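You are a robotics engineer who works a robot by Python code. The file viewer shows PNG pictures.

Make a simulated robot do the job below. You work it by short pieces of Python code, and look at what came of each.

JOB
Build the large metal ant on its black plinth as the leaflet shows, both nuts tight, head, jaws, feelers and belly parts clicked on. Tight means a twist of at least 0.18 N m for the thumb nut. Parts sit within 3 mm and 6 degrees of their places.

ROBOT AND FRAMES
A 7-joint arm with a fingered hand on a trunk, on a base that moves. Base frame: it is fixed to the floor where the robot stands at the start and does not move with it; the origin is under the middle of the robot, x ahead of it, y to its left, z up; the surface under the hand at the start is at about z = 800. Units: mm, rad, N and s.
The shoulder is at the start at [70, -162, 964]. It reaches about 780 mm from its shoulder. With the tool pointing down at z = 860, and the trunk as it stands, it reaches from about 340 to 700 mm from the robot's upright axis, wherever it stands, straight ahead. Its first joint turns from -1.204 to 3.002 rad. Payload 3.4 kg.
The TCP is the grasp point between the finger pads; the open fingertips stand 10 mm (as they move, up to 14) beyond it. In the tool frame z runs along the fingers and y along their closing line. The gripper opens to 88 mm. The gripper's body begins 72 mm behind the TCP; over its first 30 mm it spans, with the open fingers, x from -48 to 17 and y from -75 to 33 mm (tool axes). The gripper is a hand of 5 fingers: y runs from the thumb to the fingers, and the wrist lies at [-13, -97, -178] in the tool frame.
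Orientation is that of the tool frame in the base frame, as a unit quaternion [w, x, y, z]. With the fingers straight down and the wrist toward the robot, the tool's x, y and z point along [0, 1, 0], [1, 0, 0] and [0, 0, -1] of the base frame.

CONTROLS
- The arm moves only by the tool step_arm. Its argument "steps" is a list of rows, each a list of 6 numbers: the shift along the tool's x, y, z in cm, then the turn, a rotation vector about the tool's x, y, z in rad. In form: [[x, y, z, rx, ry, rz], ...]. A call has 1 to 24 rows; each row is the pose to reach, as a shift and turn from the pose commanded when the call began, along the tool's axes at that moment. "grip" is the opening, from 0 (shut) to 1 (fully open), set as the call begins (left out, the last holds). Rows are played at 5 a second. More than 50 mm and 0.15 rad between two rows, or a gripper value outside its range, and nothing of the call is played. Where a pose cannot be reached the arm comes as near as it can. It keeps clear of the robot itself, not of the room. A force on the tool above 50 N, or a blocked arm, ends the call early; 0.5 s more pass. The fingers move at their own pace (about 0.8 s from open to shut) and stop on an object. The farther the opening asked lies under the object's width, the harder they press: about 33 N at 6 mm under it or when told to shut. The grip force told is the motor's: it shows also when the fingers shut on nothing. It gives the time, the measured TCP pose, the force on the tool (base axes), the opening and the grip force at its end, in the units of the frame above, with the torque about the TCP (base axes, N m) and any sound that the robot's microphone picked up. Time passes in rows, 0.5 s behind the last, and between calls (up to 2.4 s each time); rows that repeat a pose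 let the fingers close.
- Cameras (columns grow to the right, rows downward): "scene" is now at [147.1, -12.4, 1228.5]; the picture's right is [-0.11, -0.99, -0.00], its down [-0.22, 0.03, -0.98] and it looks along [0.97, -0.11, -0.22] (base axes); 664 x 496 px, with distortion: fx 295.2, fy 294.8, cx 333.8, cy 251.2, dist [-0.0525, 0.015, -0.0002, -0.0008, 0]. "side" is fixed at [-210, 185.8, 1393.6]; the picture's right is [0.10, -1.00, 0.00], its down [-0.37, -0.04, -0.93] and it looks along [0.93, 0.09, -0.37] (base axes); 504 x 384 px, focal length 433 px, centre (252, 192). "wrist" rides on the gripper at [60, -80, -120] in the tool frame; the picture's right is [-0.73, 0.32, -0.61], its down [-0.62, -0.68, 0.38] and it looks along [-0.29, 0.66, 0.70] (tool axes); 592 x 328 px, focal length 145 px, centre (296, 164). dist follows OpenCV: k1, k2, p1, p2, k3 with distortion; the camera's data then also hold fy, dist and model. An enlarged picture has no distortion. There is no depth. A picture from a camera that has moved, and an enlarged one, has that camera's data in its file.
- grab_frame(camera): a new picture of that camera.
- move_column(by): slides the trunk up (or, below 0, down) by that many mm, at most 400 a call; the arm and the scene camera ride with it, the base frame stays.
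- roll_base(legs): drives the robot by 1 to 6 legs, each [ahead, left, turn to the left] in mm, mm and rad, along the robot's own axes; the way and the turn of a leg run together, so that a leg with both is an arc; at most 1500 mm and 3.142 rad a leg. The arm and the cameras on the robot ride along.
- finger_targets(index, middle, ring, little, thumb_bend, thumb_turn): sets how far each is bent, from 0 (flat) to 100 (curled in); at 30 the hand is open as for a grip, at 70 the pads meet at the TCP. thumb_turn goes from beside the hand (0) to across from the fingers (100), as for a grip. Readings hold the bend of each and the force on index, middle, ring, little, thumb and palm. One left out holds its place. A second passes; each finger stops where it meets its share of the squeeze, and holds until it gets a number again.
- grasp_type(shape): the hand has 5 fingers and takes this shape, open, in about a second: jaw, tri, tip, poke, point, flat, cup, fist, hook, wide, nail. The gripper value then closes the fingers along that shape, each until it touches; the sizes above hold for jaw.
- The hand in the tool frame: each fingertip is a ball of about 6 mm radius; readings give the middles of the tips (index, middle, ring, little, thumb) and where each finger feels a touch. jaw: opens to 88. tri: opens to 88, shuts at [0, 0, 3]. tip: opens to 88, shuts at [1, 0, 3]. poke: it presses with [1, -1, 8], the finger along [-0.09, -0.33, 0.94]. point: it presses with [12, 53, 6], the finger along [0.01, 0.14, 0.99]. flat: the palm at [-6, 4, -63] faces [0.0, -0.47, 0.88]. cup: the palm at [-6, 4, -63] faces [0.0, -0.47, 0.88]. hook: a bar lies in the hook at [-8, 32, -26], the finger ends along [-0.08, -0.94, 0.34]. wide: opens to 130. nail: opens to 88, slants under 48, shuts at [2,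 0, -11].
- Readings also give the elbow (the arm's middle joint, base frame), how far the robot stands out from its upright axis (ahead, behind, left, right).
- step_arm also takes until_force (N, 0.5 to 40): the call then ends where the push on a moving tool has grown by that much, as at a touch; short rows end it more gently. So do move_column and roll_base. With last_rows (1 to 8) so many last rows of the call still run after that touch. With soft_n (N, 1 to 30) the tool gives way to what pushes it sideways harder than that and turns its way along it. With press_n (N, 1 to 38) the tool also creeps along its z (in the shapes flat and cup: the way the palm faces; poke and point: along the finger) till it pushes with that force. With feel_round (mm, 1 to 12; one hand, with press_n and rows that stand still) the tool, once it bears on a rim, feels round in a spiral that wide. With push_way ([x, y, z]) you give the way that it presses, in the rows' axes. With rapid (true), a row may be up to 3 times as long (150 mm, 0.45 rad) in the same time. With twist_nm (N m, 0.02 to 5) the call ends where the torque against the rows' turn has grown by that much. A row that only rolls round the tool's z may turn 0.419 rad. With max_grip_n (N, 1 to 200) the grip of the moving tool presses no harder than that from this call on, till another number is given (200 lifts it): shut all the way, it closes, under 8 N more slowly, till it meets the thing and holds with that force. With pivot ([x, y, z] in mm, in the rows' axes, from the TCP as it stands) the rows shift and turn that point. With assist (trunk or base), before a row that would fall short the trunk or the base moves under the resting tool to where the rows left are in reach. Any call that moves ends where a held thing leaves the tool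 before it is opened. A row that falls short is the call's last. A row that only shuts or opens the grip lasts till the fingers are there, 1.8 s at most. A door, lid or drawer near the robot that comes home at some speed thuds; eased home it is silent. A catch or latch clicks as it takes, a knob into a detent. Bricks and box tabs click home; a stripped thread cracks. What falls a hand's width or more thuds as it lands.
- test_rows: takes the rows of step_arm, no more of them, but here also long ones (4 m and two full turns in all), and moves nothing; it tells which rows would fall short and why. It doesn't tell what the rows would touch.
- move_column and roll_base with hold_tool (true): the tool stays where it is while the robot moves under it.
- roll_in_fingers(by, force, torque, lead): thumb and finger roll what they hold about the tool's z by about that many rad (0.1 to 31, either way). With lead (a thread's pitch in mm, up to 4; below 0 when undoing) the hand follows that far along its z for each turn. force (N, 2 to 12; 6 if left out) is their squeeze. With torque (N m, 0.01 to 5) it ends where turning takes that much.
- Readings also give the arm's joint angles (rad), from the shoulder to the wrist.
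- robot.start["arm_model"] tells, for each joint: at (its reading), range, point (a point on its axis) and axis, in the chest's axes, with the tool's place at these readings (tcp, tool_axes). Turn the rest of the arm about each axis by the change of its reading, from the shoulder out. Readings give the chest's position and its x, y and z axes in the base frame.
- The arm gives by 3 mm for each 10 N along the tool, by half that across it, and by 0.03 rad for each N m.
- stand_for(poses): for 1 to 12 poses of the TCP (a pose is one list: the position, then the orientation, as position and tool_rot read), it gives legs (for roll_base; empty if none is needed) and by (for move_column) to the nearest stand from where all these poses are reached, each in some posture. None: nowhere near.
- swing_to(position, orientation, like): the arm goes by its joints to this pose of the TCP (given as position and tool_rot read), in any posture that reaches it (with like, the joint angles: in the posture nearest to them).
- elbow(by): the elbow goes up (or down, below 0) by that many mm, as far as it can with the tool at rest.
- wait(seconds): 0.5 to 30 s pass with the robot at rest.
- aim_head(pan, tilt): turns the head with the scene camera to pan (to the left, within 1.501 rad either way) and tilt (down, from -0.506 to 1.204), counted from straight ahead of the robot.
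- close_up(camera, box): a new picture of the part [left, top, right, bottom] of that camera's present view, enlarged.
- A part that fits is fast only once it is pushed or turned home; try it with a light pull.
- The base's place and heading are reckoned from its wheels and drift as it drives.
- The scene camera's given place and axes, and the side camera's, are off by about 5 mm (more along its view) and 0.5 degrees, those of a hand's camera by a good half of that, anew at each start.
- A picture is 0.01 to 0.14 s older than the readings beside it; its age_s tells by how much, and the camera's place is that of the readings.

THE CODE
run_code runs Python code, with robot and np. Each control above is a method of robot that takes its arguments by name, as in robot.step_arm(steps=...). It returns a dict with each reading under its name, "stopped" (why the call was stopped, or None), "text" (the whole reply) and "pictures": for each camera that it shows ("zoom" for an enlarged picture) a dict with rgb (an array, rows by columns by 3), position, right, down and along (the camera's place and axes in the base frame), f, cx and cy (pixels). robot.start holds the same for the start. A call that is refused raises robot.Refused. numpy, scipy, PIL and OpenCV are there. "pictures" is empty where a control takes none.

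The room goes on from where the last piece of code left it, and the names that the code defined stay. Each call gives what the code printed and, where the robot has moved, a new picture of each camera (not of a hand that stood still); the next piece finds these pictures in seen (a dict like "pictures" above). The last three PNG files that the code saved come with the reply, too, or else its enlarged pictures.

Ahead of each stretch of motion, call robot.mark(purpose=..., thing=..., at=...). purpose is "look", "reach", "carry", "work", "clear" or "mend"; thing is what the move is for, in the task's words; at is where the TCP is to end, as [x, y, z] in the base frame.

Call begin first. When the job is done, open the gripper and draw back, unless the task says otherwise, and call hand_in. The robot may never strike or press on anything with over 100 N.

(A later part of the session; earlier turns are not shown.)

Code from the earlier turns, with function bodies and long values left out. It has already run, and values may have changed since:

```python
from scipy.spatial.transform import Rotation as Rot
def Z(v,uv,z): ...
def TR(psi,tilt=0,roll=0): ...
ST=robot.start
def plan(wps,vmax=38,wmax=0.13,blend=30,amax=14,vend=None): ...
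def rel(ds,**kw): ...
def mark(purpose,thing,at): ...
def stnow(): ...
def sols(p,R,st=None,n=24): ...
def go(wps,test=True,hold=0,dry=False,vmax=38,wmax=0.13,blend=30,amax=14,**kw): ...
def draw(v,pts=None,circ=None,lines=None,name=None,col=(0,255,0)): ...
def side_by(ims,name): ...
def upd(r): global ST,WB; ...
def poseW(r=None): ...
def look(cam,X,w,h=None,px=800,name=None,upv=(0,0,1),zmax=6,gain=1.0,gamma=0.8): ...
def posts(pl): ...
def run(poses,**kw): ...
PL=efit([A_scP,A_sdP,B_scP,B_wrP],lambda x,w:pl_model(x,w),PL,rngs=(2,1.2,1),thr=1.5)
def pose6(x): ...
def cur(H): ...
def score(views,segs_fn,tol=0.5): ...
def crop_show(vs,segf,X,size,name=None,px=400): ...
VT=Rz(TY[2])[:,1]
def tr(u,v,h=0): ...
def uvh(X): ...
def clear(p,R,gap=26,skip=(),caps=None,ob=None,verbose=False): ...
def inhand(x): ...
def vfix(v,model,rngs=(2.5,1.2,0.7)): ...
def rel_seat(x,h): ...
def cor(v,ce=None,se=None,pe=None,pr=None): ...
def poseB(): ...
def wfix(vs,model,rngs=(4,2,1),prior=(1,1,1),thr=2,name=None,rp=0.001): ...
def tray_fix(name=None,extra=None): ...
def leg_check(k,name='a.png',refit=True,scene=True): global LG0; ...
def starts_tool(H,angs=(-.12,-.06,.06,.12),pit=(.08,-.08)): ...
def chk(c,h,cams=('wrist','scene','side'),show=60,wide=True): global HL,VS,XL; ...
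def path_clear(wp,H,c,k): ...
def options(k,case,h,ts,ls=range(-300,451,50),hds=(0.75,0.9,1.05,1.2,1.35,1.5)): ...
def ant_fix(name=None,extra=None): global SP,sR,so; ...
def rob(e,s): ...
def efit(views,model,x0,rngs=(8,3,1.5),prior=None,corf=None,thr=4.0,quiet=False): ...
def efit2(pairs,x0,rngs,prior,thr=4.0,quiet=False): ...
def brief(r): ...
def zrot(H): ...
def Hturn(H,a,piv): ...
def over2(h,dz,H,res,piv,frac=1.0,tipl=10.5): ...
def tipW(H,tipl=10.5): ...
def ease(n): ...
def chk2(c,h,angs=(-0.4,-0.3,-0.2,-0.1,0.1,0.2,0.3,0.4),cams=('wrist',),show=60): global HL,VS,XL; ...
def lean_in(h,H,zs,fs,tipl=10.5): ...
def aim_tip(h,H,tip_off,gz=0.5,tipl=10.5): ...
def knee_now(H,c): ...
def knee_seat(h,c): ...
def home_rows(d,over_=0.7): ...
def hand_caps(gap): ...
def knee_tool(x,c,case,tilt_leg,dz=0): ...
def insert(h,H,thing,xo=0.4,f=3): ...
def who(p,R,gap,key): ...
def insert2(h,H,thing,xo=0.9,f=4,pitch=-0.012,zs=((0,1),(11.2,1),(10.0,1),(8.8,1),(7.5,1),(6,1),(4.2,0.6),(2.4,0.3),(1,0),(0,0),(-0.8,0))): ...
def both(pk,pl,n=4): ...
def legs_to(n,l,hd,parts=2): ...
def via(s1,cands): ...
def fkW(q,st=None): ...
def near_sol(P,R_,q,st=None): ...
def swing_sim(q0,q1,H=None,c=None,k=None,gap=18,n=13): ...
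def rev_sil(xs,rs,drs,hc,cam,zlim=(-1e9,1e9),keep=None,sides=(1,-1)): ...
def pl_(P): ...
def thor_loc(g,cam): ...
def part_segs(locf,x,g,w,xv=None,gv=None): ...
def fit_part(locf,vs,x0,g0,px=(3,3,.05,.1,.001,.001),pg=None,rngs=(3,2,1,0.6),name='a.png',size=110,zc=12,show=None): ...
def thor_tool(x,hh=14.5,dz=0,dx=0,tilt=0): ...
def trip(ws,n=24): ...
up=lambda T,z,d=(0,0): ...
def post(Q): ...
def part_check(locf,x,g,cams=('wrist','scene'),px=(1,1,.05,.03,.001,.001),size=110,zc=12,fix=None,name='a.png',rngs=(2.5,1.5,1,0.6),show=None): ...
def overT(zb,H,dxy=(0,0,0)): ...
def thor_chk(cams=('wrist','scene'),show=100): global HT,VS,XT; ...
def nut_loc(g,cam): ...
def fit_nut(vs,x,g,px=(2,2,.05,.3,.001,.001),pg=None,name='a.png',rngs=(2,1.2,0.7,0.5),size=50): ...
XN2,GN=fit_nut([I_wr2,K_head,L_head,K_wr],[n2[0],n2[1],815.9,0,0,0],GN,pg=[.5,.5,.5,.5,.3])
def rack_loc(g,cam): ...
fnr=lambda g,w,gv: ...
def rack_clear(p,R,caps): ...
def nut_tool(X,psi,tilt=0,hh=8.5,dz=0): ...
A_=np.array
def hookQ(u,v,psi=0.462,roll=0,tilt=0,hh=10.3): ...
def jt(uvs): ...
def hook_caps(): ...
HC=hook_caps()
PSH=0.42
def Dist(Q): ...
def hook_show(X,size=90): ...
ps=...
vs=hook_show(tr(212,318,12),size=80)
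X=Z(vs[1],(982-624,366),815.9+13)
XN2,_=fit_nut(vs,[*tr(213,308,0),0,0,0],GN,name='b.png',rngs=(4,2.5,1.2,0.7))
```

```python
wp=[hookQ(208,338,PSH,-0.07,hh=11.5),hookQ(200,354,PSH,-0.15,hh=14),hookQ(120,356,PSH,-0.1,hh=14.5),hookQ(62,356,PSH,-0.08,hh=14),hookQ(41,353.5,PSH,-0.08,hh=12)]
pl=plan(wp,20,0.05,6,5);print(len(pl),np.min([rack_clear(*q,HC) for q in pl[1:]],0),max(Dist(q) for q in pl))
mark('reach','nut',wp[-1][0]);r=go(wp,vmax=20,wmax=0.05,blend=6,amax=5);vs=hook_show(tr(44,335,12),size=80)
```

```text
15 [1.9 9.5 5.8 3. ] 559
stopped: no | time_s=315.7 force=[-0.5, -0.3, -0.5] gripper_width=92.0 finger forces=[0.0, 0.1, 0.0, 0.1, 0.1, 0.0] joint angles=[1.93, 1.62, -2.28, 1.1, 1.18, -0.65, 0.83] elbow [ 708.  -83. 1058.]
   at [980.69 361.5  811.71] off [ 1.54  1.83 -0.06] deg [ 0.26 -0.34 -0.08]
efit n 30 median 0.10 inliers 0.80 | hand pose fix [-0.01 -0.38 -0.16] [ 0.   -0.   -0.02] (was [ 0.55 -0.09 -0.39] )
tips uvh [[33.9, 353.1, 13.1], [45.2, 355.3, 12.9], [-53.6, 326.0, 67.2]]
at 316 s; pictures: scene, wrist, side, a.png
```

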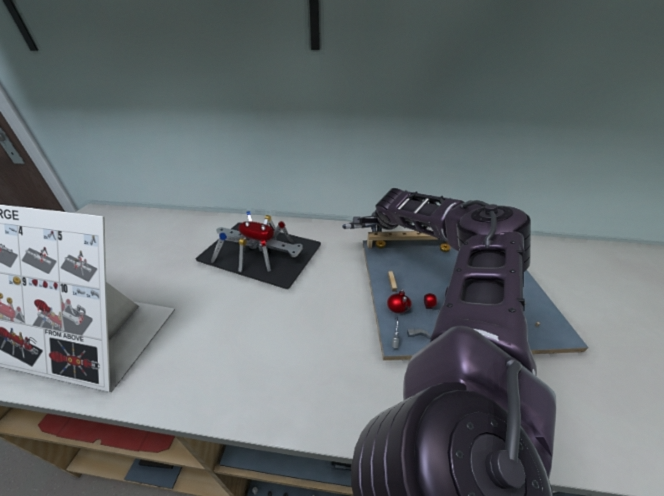

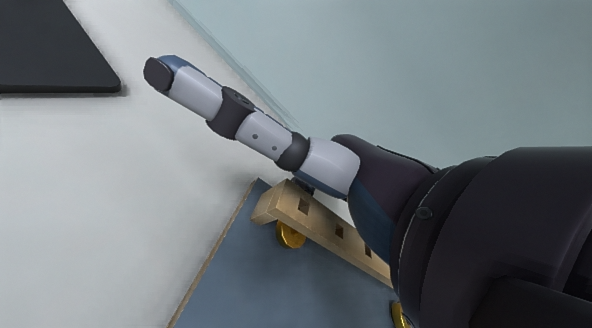

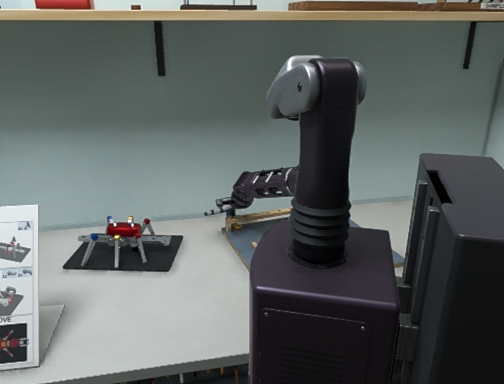

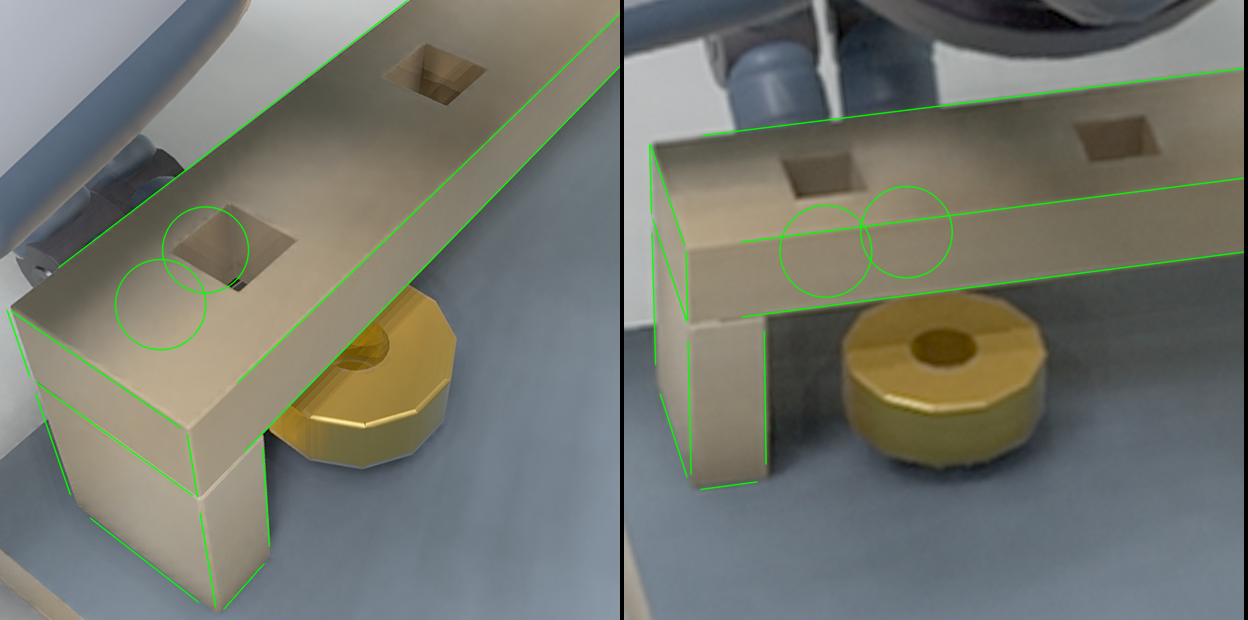

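```python
ps=[hookQ(u,v,PSH,ro,hh=hh) for u,v,ro,hh in ((40.5,352,-0.08,10.8),(41,349,-0.075,9.6),(41,345.5,-0.06,9.4),(41.2,341.5,-0.04,9.4),(41.4,337.5,-0.02,9.5),(41.6,333.5,0,9.6),(41.8,330,0.02,9.8),(42,327,0.04,10),(42,325,0.05,10.1))]
print(trip(ps),[rack_clear(*q,HC) for q in ps[-3:]])
mark('work','nut',ps[-1][0]);r=run(ps,until_force=2);vs=hook_show(tr(44,318,12),size=80)
XN1,_=fit_nut(vs,[*tr(45,308,0),0,0,0],GN,name='b.png',rngs=(4,2.5,1.2,0.7));print(uvh(XN1[:3]))
```

```text
every row is in reach [[2.6, 8.3, 144.7, 2.2], [0.9, 8.1, 144.1, 2.1], [-0.9, 7.3, 143.8, 2.0]]
stopped: no | time_s=318.0 force=[-0.1, -0.4, -0.2] gripper_width=92.0 finger forces=[0.1, 0.1, 0.0, 0.0, 0.1, 0.0] joint angles=[1.88, 1.67, -2.16, 1.18, 1.24, -0.82, 0.74] elbow [ 703.  -97. 1061.]
   at [951.28 345.04 809.77] off [-0.79 -0.14  1.4 ] deg [-0.16  0.06 -0.01]
efit n 11 median 0.28 inliers 0.64 | hand pose fix [-1.43  0.04 -1.42] [-0.02 -0.01 -0.01] (was [ 0.11  0.15 -0.73] )
tips uvh [[35.0, 321.1, 12.1], [46.3, 323.4, 11.6], [-52.3, 301.7, 69.6]]
efit n 166 median 0.11 inliers 0.98 | pose [927.67 327.36 816.07] [14.29 -0.06 -0.01] shape 
[ 45.52 305.72   0.15]
at 318 s; pictures: scene, wrist, side, a.png, b.png
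```

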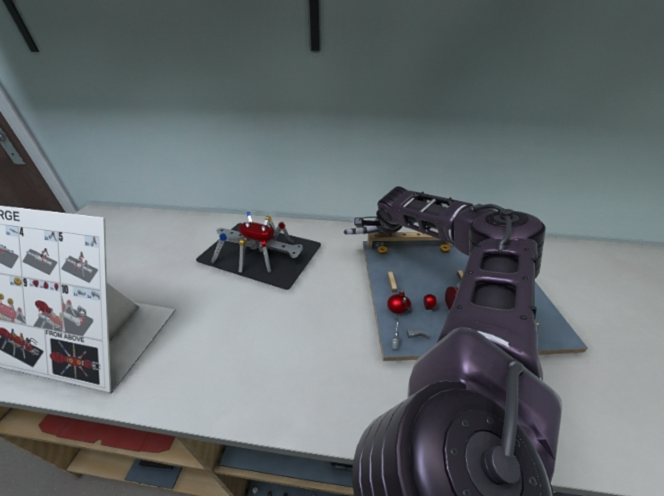

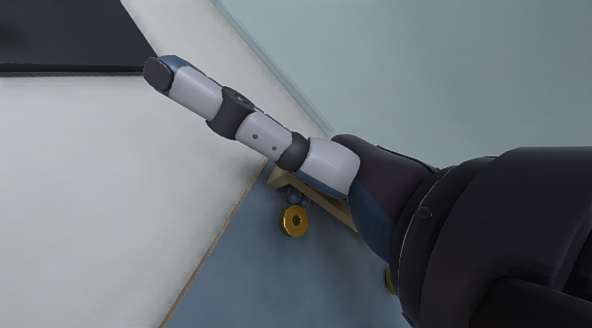

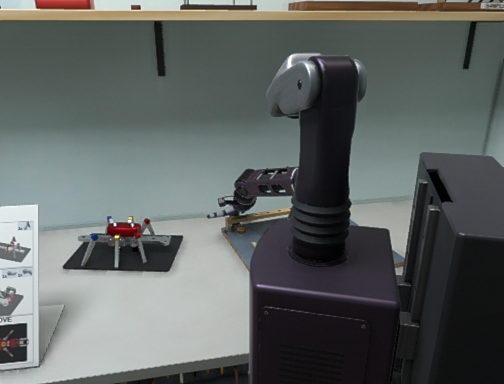

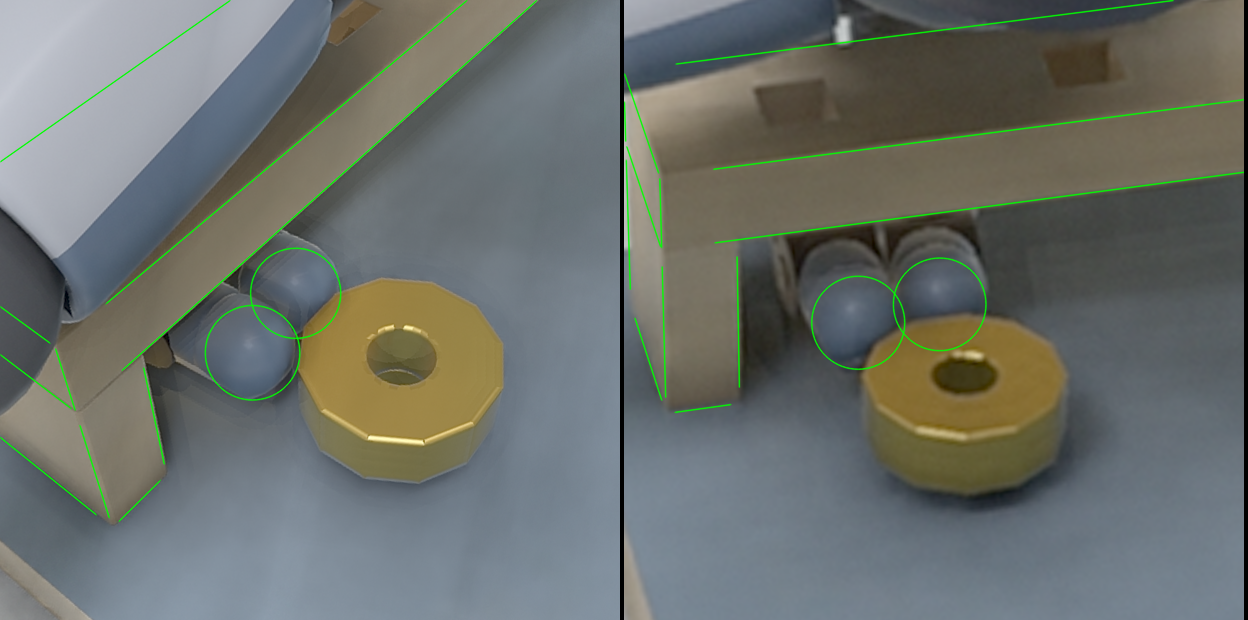

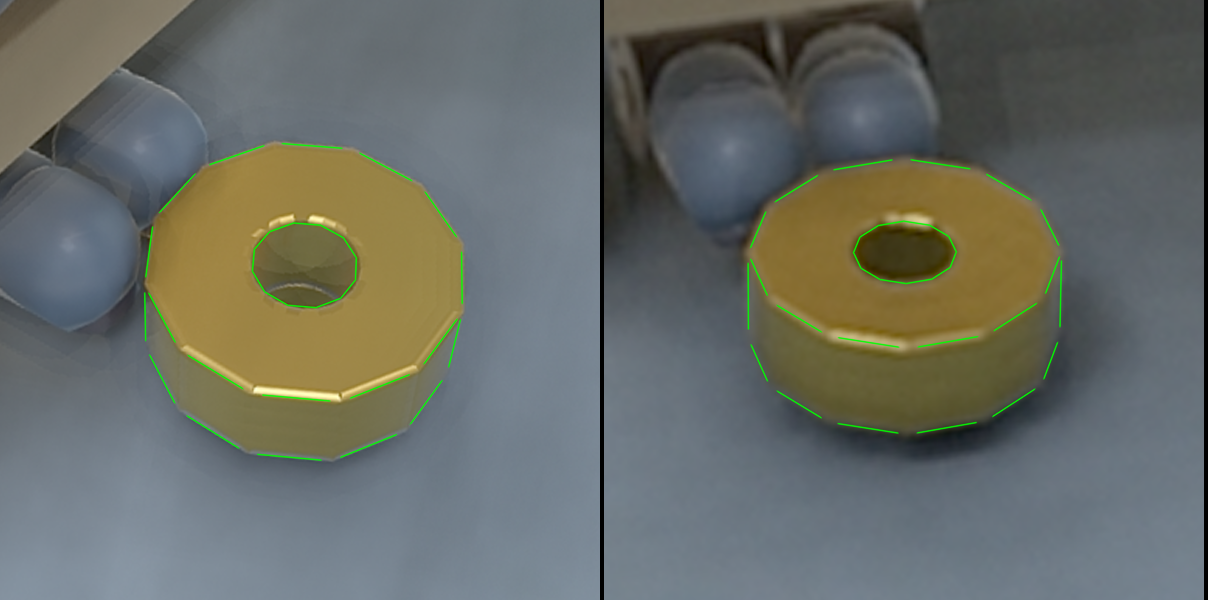

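```python
wp=[hookQ(43,340,PSH,0.0,hh=11.5),hookQ(45,360,PSH,-0.05,hh=15),hookQ(46,362,PSH,-0.05,hh=45),hookQ(48,350,0.6,-0.03,hh=80),hookQ(48,325,0.85,0,hh=100)]
pl=plan(wp,18,0.1,5,5);print(len(pl),np.min([rack_clear(*q,HC) for q in pl[2:]],0),max(Dist(q) for q in pl))
mark('clear','nut',wp[-1][0]);r=go(wp,vmax=18,wmax=0.1,blend=5,amax=5)
r=upd(robot.grasp_type(shape='tip'));SHAPE='tip';print(r['fingertips'],r['bend'])
tray_fix();p,R=poseW();X=p+R@[-10,5,-35]
S_wr=look('wrist',X,130,130,px=620,gamma=0.6);S_sc=look('scene',X,130,130,px=620,gamma=0.6);S_sd=look('side',X,130,130,px=620,gamma=0.6)
hc=hand_caps(100)
side_by([draw(v,circ=[(p+R@a,rr) for cp in hc[6:15] for a,rr in ((cp[0],cp[2]),)]) for v in (S_wr,S_sc,S_sd)],'a.png')
for ps,tl in ((2.08,0),(2.08,-0.08),(2.08,-0.16),(1.9,-0.16),(-1.06,0),(-1.06,0.15)):
    Q=nut_tool(XN1,ps,tl);print(ps,tl,rack_clear(*Q,hand_caps(45)),Dist(Q),trip([up(Q,60),Q,up(Q,60),nut_tool([805,655,905],1.1,tl)])[:90])
```

```text
12 [  6.5  11.4 146.4   5.6] 531
stopped: no | time_s=320.8 force=[0.5, -0.1, -0.6] gripper_width=92.0 finger forces=[0.0, 0.0, 0.0, 0.0, 0.1, 0.0] joint angles=[2.0, 1.75, -1.86, 1.14, 1.45, -1.01, -0.02] elbow [ 696. -119. 1060.]
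   at [954.55 342.7  898.15] off [ 2.56 -0.84 -0.67] deg [ 0.   -0.17 -0.11]
[[0.7, 48.7, 1.5], [-8.3, -3.1, -39.5], [-20.9, -5.9, -41.0], [-32.4, -6.4, -44.2], [9.3, -51.0, 0.4]] [33.0, 93.0, 91.0, 91.0, 32.0, 96.0]
efit n 89 median 0.04 inliers 0.99 | hand pose fix [-0.9  -0.05 -0.7 ] [0.01 0.01 0.04] (was [ 0.54 -0.49 -0.56] )
2.08 0 [0.2, 11.9, 125.7, 0.7] 604 would fall short: row 1, 2, 3, 4 (row 1: joint 6 at its end (1 is at the shoulder); short 
2.08 -0.08 [1.9, 12.3, 126.2, 0.7] 591 would fall short: row 1, 2, 3 (row 1: joint 3, 6 at its end (1 is at the shoulder); short 
2.08 -0.16 [3.4, 12.3, 126.7, 0.7] 577 would fall short: row 3 (row 3: joint 3, 6 at its end (1 is at the shoulder); short by 11.
1.9 -0.16 [3.4, 8.1, 129.7, 0.7] 560 every row is in reach
-1.06 0 [3.4, 9.4, 138.8, 0.7] 543 every row is in reach
-1.06 0.15 [8.2, 11.7, 139.1, 0.6] 517 would fall short: row 4 (row 4: joint 1, 5 at its end (1 is at the shoulder); short by 6.0
at 341 s; pictures: scene, wrist, side, a.png
```

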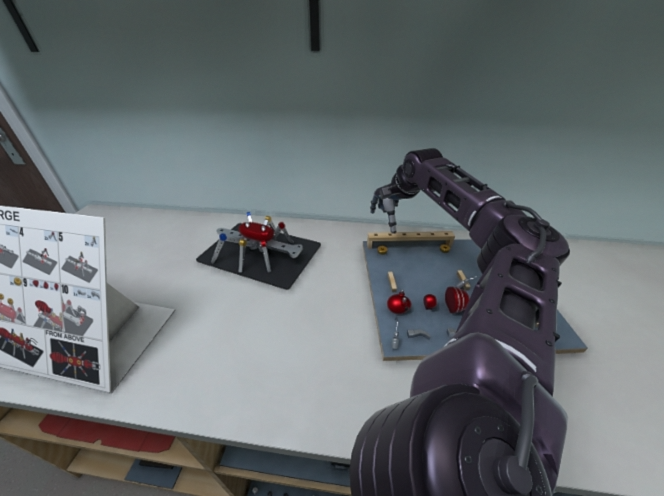

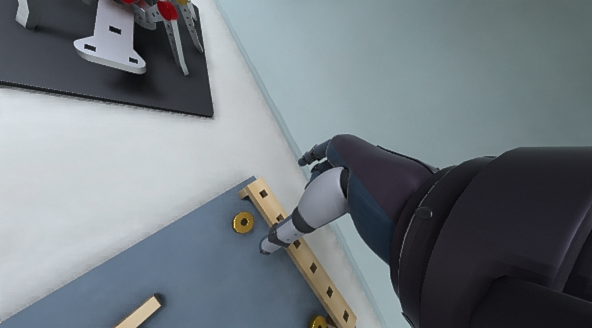

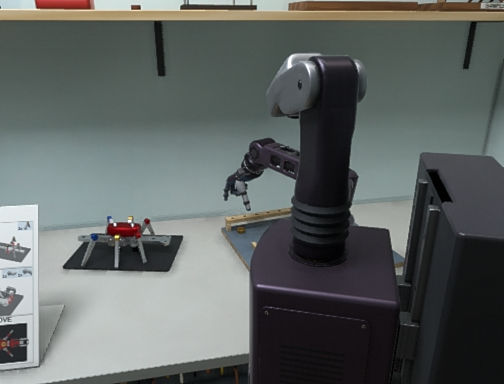

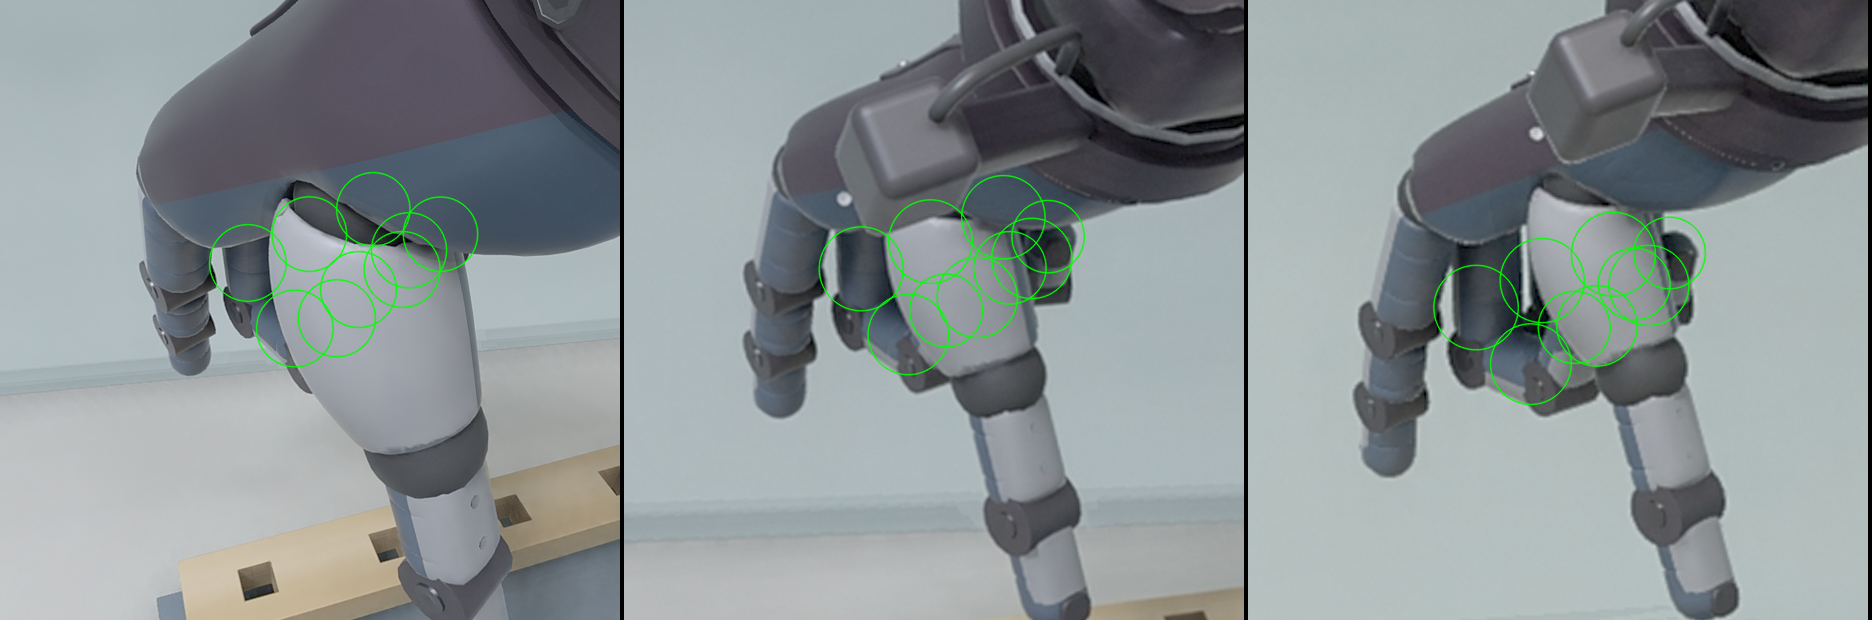

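```python
Q=nut_tool(XN1,-1.059,0.0);print(post(Q),post(up(Q,60)))
wp=[(tr(46,290,95),TR(0.0,0.1,-0.05)),(Q[0]-VT*6+[0,0,62],Q[1]),up(Q,42)]
pl=plan(wp,38,0.14,15,14);print(len(pl),np.min([rack_clear(*q,hand_caps(100 if i<3 else 46)) for i,q in enumerate(pl)],0))
print(trip(pl[::2]+[pl[-1],Q,up(Q,60),(A_([860,480,950.]),TR(0.1,0.05)),nut_tool([805,655,915],0.8),nut_tool([805,655,885],0.8)]))
```

```text
(np.float64(0.05), [-1.1, 2.1, -0.06, 0.85, 2.04, -1.21, 2.05]) (np.float64(0.21), [-0.95, 2.27, -0.46, 0.9, 2.38, -1.16, 1.9])
17 [ 14.1  23.5 148.5  42.7]
every row is in reach
at 343 s; pictures: scene, wrist, side
```

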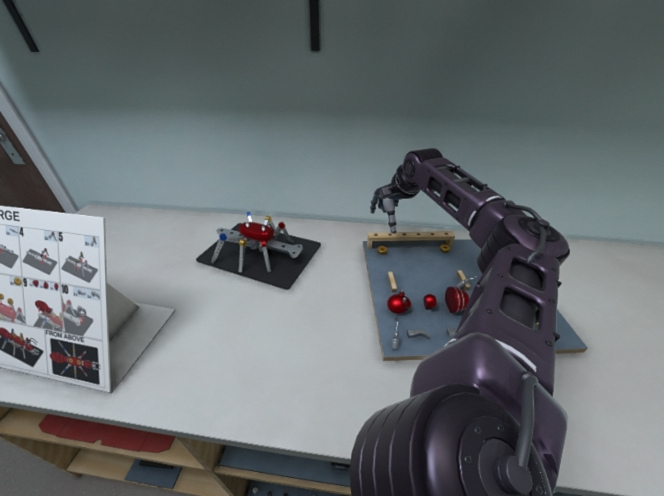

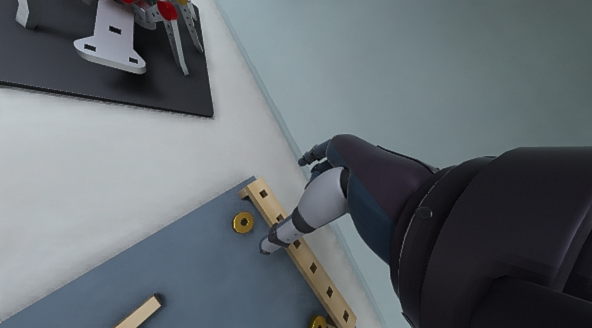

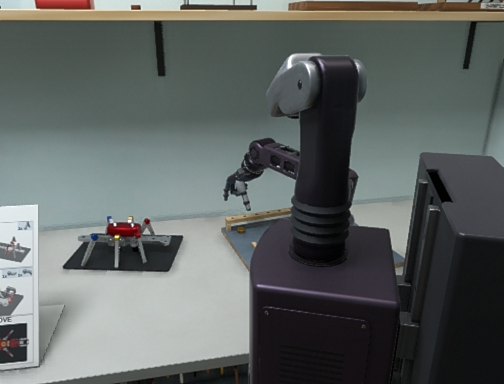

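```python
mark('reach','nut',Q[0]);r=go(wp,wmax=0.14,blend=15,grip=34/88)
def nut_check(XN,size=60,cams=('wrist','scene')):
    tray_fix();X=np.array(XN[:3])+[0,0,8];vs=[look(cm,X,size,size,px=700,gamma=0.7) for cm in cams]
    x,_=fit_part(nut_loc,vs,XN,GN,px=(1.5,1.5,.05,.1,.001,.001),rngs=(2.5,1.5,0.8,0.5),name='a.png',size=size,zc=8);H=inhand(x);print('nut mid in tool',np.round(H[0]+H[1]@[0,0,8.5],1),'tips',np.array(ST['fingertips'])[[0,4]].tolist(),uvh(x[:3]));return x,H
XN1,HN=nut_check(XN1)
```

```text
stopped: no | time_s=348.8 force=[0.4, 0.1, -0.4] gripper_width=31.8 finger forces=[0.0, 0.1, 0.1, 0.0, 0.1, 0.1] joint angles=[-0.86, 2.07, -0.07, 0.93, 1.88, -1.35, 2.06] elbow [ 723.   34. 1148.]
   at [927.35 326.65 871.34] off [-0.37  0.41  1.78] deg [0.03 0.16 0.26]
efit n 157 median 0.04 inliers 0.99 | hand pose fix [-0.24 -0.71 -0.63] [-0.1   0.01  0.08] (was [ 0.08 -0.52  0.04] )
efit n 107 median 0.23 inliers 0.91 | pose [927.91 327.65 816.06] [25.3  -0.08 -0.01] shape 
nut mid in tool [ 1.5 -0.6 46.1] tips [[-0.5, 22.9, 4.5], [0.6, -24.4, 2.7]] [ 45.36 306.06   0.15]
at 349 s; pictures: scene, wrist, side, a.png
```

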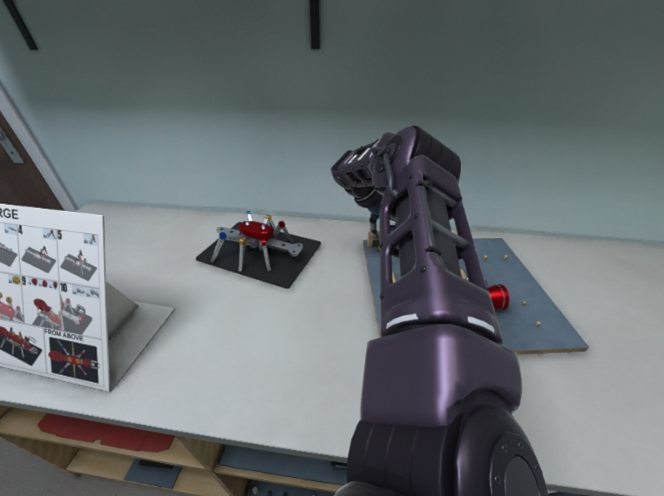

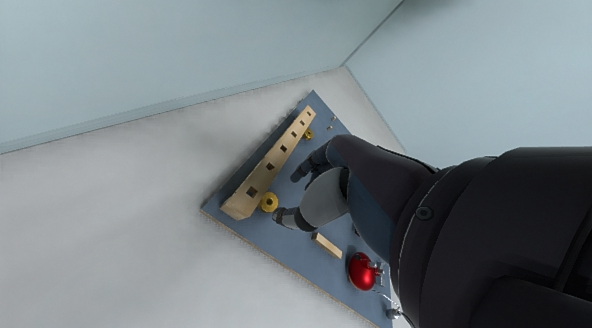

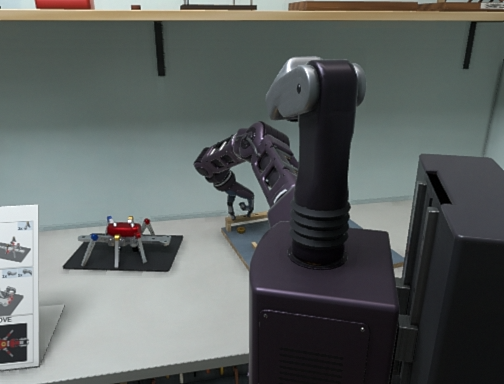

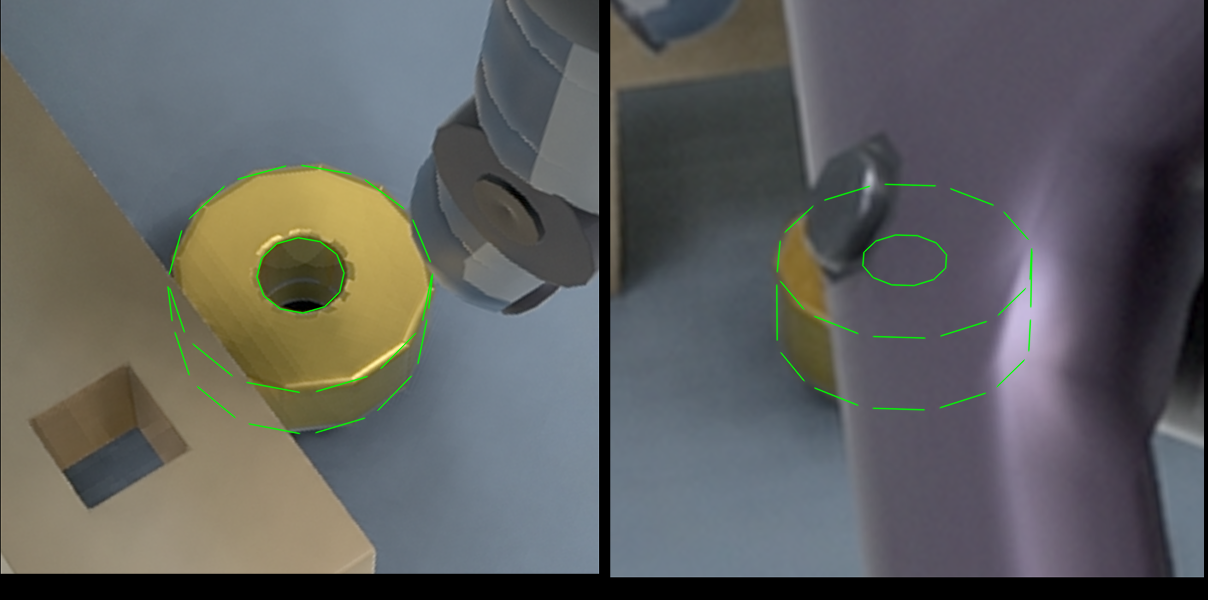

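```python
XN1[3]=np.radians(14.3)
def nut_tool(X,psi,tilt=0,hh=8.9,dz=0):
    Rt=TR(psi,tilt);return np.array([X[0],X[1],X[2]+hh+dz])-Rt@np.array([0.0,-1.0,3.3]),Rt
Q=nut_tool([XN1[0],XN1[1],815.9],-1.059,0.0);r=run([up(Q,z) for z in (38,31,24,17,11,6,2.5,0.5)],until_force=2)
def nut_check(XN,size=60,cams=('wrist','scene'),pyaw=0.01):
    tray_fix();X=np.array(XN[:3])+[0,0,8];vs=[look(cm,X,size,size,px=700,gamma=0.7) for cm in cams]
    x,_=fit_part(nut_loc,vs,XN,GN,px=(1.5,1.5,.05,pyaw,.001,.001),rngs=(2,1.2,0.8,0.5),name='a.png',size=size,zc=8);H=inhand(x);print('nut mid in tool',np.round(H[0]+H[1]@[0,0,8.5],1),'tips',np.array(ST['fingertips'])[[0,4]].tolist(),uvh(x[:3]));return x,H
XN1,HN=nut_check(XN1,cams=('wrist','side'))
```

```text
stopped: no | time_s=350.9 force=[-0.1, -0.1, 0.7] gripper_width=31.8 finger forces=[0.0, 0.0, 0.1, 0.1, 0.1, 0.1] joint angles=[-1.07, 2.09, -0.02, 0.87, 1.98, -1.25, 2.06] elbow [ 728.   53. 1125.]
   at [929.33 327.35 828.77] off [0.93 0.57 0.17] deg [-0.05  0.17 -0.2 ]
efit n 192 median 0.07 inliers 0.97 | hand pose fix [-0.17 -0.58 -0.78] [-0.09  0.06  0.  ] (was [ 0.68 -0.09 -0.43] )
efit n 234 median 0.11 inliers 1.00 | pose [927.67 327.47 816.  ] [14.08 -0.14 -0.01] shape 
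nut mid in tool [-0.4 -1.   3.9] tips [[-0.5, 22.9, 4.5], [0.6, -24.4, 2.7]] [ 45.42 305.77   0.09]
at 351 s; pictures: scene, wrist, side, a.png
```

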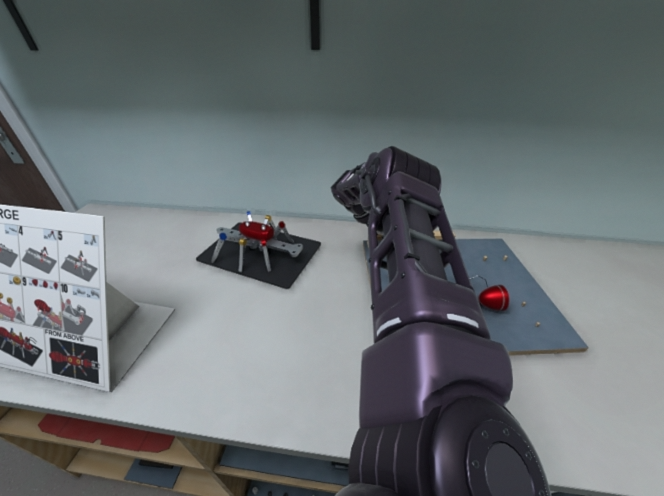

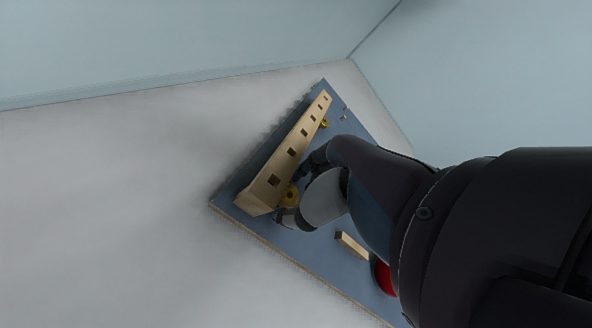

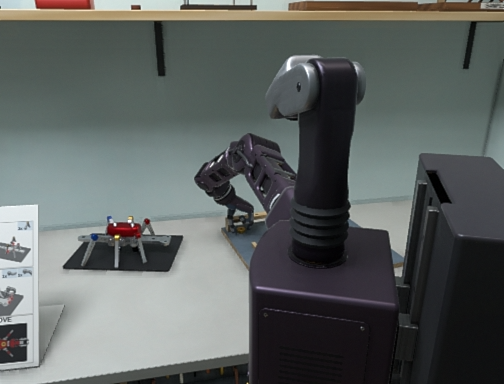

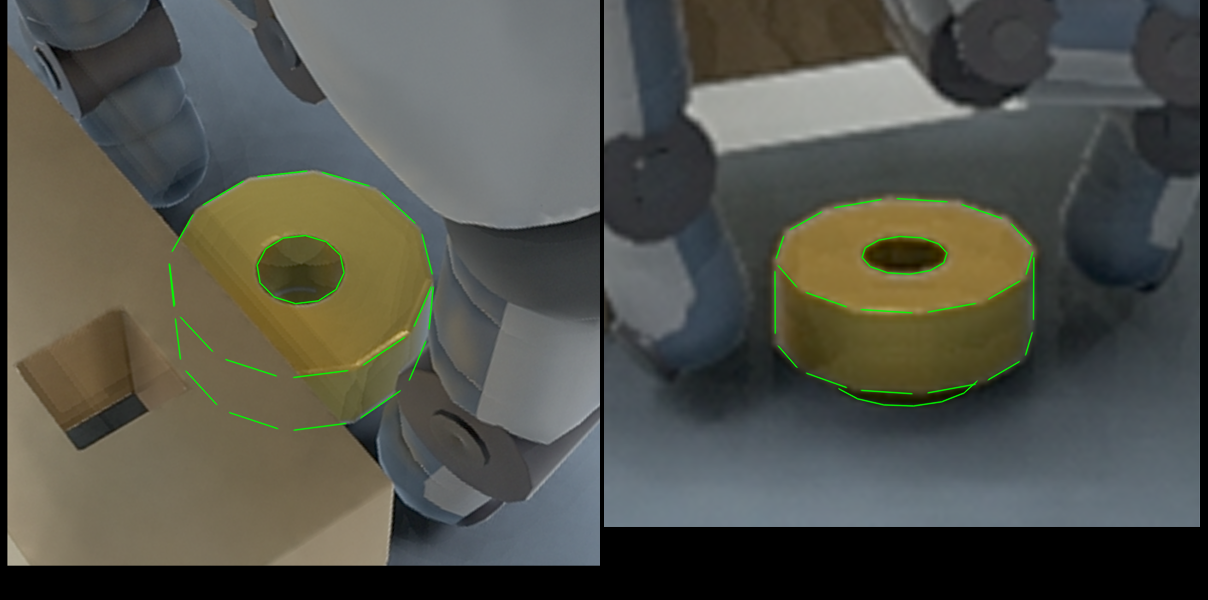

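```python
r=rel([[0,0,0]]*4,grip=0,max_grip_n=6);print(r['fingertips'])
def nut_held(H,cams=('wrist','side'),fix=None,size=55,rngs=(2.5,1.5,0.8,0.5),extra=None,show=None):
    x0=cur(H);X=x0[:3]+[0,0,7];vs=[look(cm,X,size*1.3 if cm=='wrist' else size*3,size*1.3 if cm=='wrist' else size*2,px=800 if cm=='wrist' else 1100,gamma=0.7) for cm in cams]
    if fix: print('view fixes',[vfix(v,fix).tolist() for v in vs if v['cam']!='wrist'])
    best=None;px=(2,2,2,.3,.1,.1);fn=lambda y,w,yv:part_segs(nut_loc,y,GN,w,yv)
    for a in (0,0.13,-0.13,0.26):
        y=x0.copy();y[3]+=a;y=efit2([(v,fn) for v in vs],y,rngs,px,quiet=True);s=score(vs,lambda w:fn(y,w,y),0.25)
        if best is None or s>best[0]: best=(s,y)
    x=efit2([(v,fn) for v in vs],best[1],(0.5,),px);H=inhand(x);ax=pose6(x)[1][:,2]
    print('nut',np.round(x[:3],2),'axis lean deg',np.round(np.degrees(ax[:2]),1),'mid in tool',np.round(H[0]+H[1]@[0,0,8.5],1),'axis in tool',np.round(H[1][:,2],3))
    crop_show(vs,lambda w:fn(x,w,x)+(extra(w) if extra else []),x[:3]+[0,0,4],show or size,'a.png',px=600);return x,H
XN1,HN=nut_held(HN)
```

```text
stopped: no | time_s=352.6 force=[0.3, 0.1, -0.6] gripper_width=19.7 finger forces=[5.2, 0.0, 0.0, 0.0, 5.2, 0.0] joint angles=[-1.07, 2.09, -0.02, 0.87, 1.98, -1.25, 2.06] elbow [ 728.   53. 1125.]
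   > mean force: [-0.02, 0.06, -0.09]
   > touch: [[-0.5, 11.6, 3.7], -, -, -, [0.3, -12.1, 2.5]]
   at [928.5  326.84 828.42]
[[-0.2, 16.5, 2.6], [-6.9, -3.5, -47.5], [-20.1, -6.1, -51.7], [-29.6, -8.5, -56.0], [0.4, -16.9, 3.3]]
efit n 140 median 0.09 inliers 0.99 | nut [927.99 327.06 816.24] axis lean deg [-1.5 -0.4] mid in tool [-0.6 -0.5  3.7] axis in tool [-0.03 -0.01 -1.  ]
at 353 s; pictures: scene, wrist, side, a.png
```

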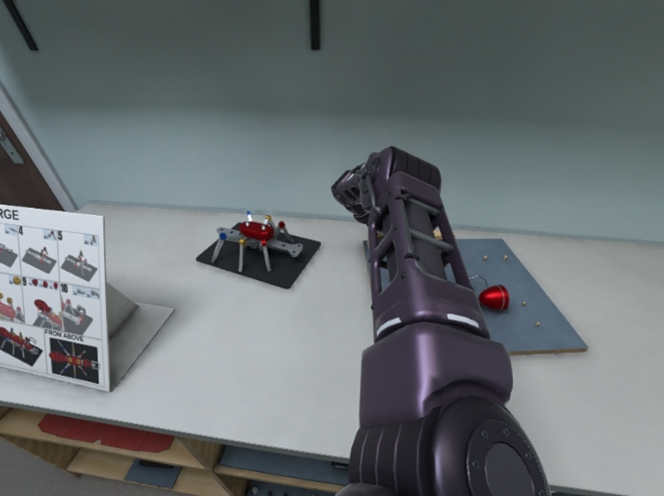

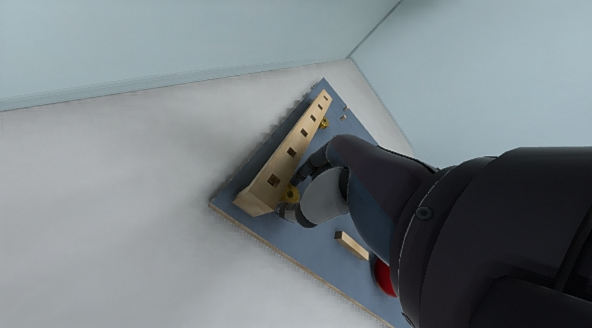

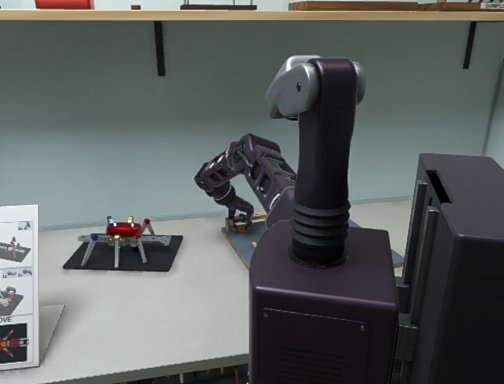

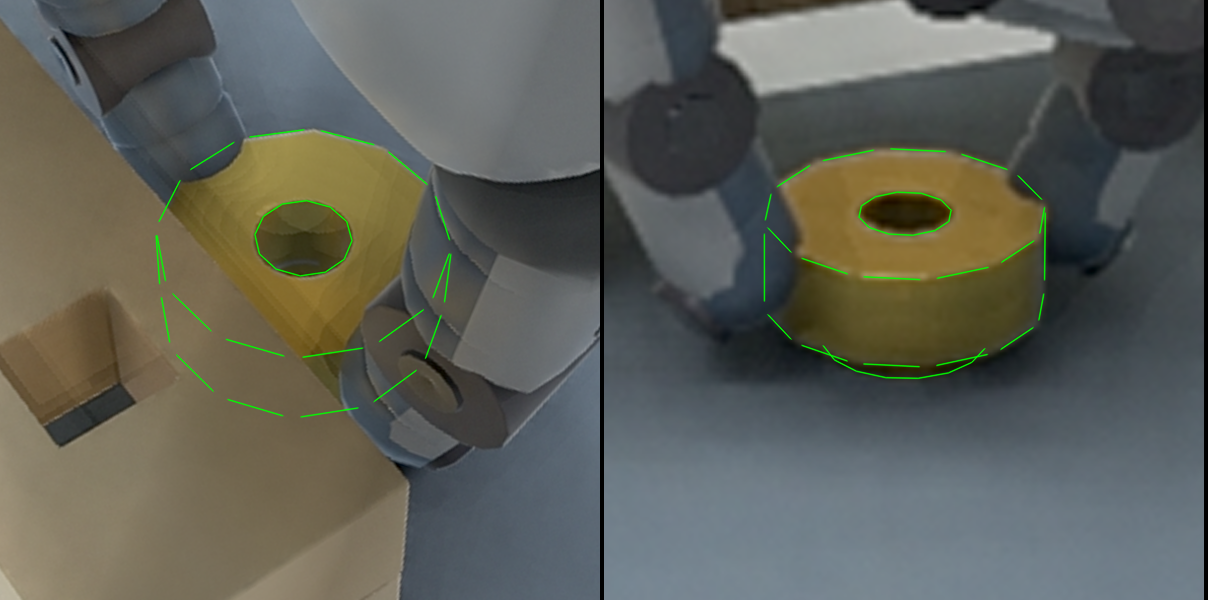

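```python
PR_,PF_=sorted(posts(PL),key=lambda a:-a[1])
def overN(P,zb,H,psi):
    """tool pose with the held nut's axis upright over P, its underside at zb"""
    R0=TR(psi);ax=R0@H[1][:,2];Q=Rot.align_vectors([[0,0,1]],[ax])[0].as_matrix();Rt=Q@R0
    return np.array([P[0],P[1],zb])-Rt@H[0],Rt
p,R=poseW();T=overN(PR_,904,HN,0.7)
wp=[(p-VT*3+[0,0,25],R),(p-VT*8+[0,0,70],R),(A_([865,470,955.]),TR(-0.1,0.08,-0.05)),up(T,40,(3,-25)),up(T,15),T]
pl=plan(wp,38,0.14,15,12);print(len(pl),np.min([rack_clear(*q,hand_caps(34)) for q in pl],0),min(clear(*q,34,skip=('rack','posts')) for q in pl[3:]))
print(trip(pl[::2]+[T,overN(PR_,885,HN,0.7),overN(PR_,885,HN,0.1)]))
```

```text
19 [  5.6  10.4 143.2  10.6] [(19.3, 'thorax')]
would fall short: row 13 (row 13: joint 1, 2 at its end (1 is at the shoulder); short by 2.0 mm and 0.611 rad; no clear posture reaches the last pose
at 353 s; pictures: scene, wrist, side
```

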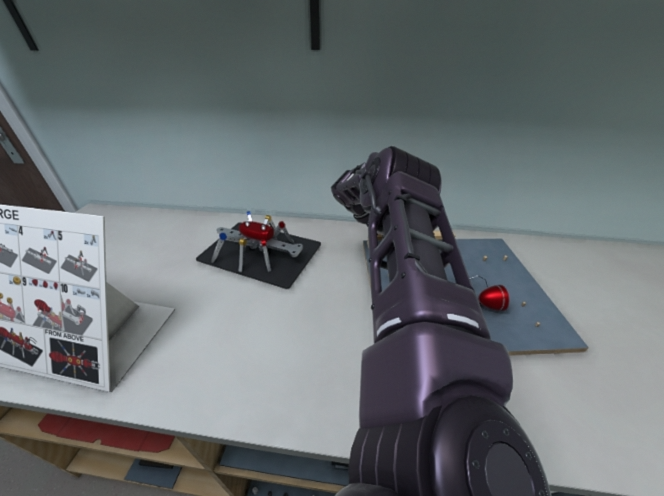

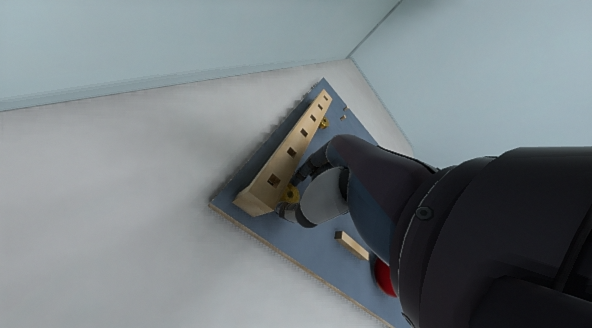

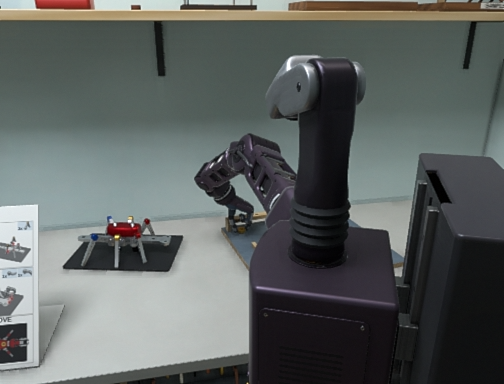

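```python
for ps in (0.9,0.5,0.2):
    print(ps)
    for x in sols(*overN(PR_,888,HN,ps),stnow(),16):
        if x[1][5]<0 and x[2][2]>950: print('  %.2f'%x[0],np.round(x[1],2),np.round(x[2]),round(x[3]))
for mid,ps in [(((900,330,930),0.5,0,0),0.8),(((880,380,945),0.9,0,0),0.8),(((880,380,945),0.9,-0.15,0.1),0.8),(((865,470,955),0.5,0,0),0.95),(((850,420,955),1.2,0,0),0.9)]:
    T=overN(PR_,904,HN,ps);wp=[(p-VT*3+[0,0,25],R),(p-VT*8+[0,0,70],R),(A_(mid[0],float),TR(*mid[1:])),up(T,40,(3,-25)),up(T,15),T];pl=plan(wp,38,0.14,15,12)
    print(mid,ps,len(pl),trip(pl[::2]+[T,overN(PR_,885,HN,ps),overN(PR_,885,HN,ps-0.3),overN(PR_,885,HN,ps-0.6)]))
```

```text
0.9
  0.44 [ 1.78  0.86 -2.12  0.72  1.67 -0.84  0.45] [ 639.  340. 1106.] 554
  0.42 [ 1.59  0.9  -1.61  0.72  1.31 -0.99  0.43] [ 643.  337. 1078.] 554
  0.29 [ 1.4   0.87 -1.08  0.72  0.98 -1.12  0.36] [ 640.  340. 1050.] 554
  0.18 [ 1.26  0.79 -0.61  0.72  0.66 -1.23  0.25] [ 628.  350. 1027.] 554
  0.11 [ 1.2   0.67 -0.19  0.72  0.34 -1.3   0.12] [ 611.  365. 1011.] 554
  0.09 [ 1.2   0.55  0.18  0.72  0.01 -1.33 -0.03] [ 590.  383. 1005.] 554
  0.11 [ 1.24  0.43  0.53  0.72 -0.32 -1.31 -0.18] [ 568.  401. 1009.] 554
  0.18 [ 1.33  0.33  0.87  0.72 -0.64 -1.24 -0.32] [ 550.  416. 1025.] 554
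  0.28 [ 1.45  0.27  1.21  0.72 -0.96 -1.13 -0.43] [ 538.  426. 1048.] 554
  0.42 [ 1.57  0.24  1.55  0.72 -1.29 -1.   -0.5 ] [ 533.  430. 1075.] 554
  0.56 [ 1.7   0.26  1.89  0.72 -1.64 -0.85 -0.52] [ 536.  426. 1103.] 554
  0.34 [ 1.82  0.32  2.23  0.72 -2.05 -0.71 -0.46] [ 548.  416. 1127.] 554
0.5
  0.07 [ 1.85  0.7  -2.5   0.64  1.78 -0.91  0.92] [ 609.  371. 1119.] 559
  0.37 [ 1.73  0.77 -2.04  0.64  1.41 -1.04  0.92] [ 619.  364. 1099.] 559
  0.25 [ 1.58  0.8  -1.56  0.64  1.06 -1.17  0.87] [ 623.  361. 1076.] 559
  0.15 [ 1.42  0.77 -1.07  0.64  0.72 -1.27  0.79] [ 619.  365. 1052.] 559
  0.08 [ 1.31  0.69 -0.62  0.64  0.38 -1.34  0.67] [ 608.  373. 1033.] 559
  0.05 [ 1.25  0.59 -0.21  0.64  0.04 -1.37  0.54] [ 592.  385. 1020.] 559
  0.06 [ 1.25  0.48  0.17  0.64 -0.3  -1.35  0.4 ] [ 573.  399. 1015.] 559
  0.12 [ 1.29  0.37  0.53  0.64 -0.64 -1.29  0.28] [ 554.  413. 1020.] 559
  0.22 [ 1.37  0.29  0.88  0.64 -0.98 -1.19  0.19] [ 538.  424. 1034.] 559
  0.34 [ 1.47  0.23  1.23  0.64 -1.32 -1.07  0.13] [ 528.  432. 1054.] 559
  0.47 [ 1.58  0.21  1.58  0.64 -1.69 -0.94  0.12] [ 524.  434. 1078.] 559
  0.60 [ 1.7   0.23  1.93  0.64 -2.09 -0.82  0.17] [ 528.  431. 1101.] 559
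  0.28 [ 1.8   0.29  2.28  0.64 -2.56 -0.72  0.3 ] [ 539.  423. 1121.] 559
0.2
((900, 330, 930), 0.5, 0, 0) 0.8 25 would fall short: row 16, 17 (row 16: joint 1, 2 at its end (1 is at the shoulder); short by 1.0 mm and 0.209 rad; another posture of the arm reaches 
((880, 380, 945), 0.9, 0, 0) 0.8 27 would fall short: row 17, 18 (row 17: joint 1, 2 at its end (1 is at the shoulder); short by 1.0 mm and 0.262 rad; another posture of the arm reaches 
((880, 380, 945), 0.9, -0.15, 0.1) 0.8 27 would fall short: row 17, 18 (row 17: joint 1, 2 at its end (1 is at the shoulder); short by 1.0 mm and 0.262 rad; another posture of the arm reaches 
((865, 470, 955), 0.5, 0, 0) 0.95 22 would fall short: row 14, 15 (row 14: joint 1, 2 at its end (1 is at the shoulder); short by 1.0 mm and 0.105 rad; another posture of the arm reaches 
((850, 420, 955), 1.2, 0, 0) 0.9 28 would fall short: row 17, 18 (row 17: joint 1, 2 at its end (1 is at the shoulder); short by 1.0 mm and 0.105 rad; another posture of the arm reaches
at 353 s; pictures: scene, wrist, side
```

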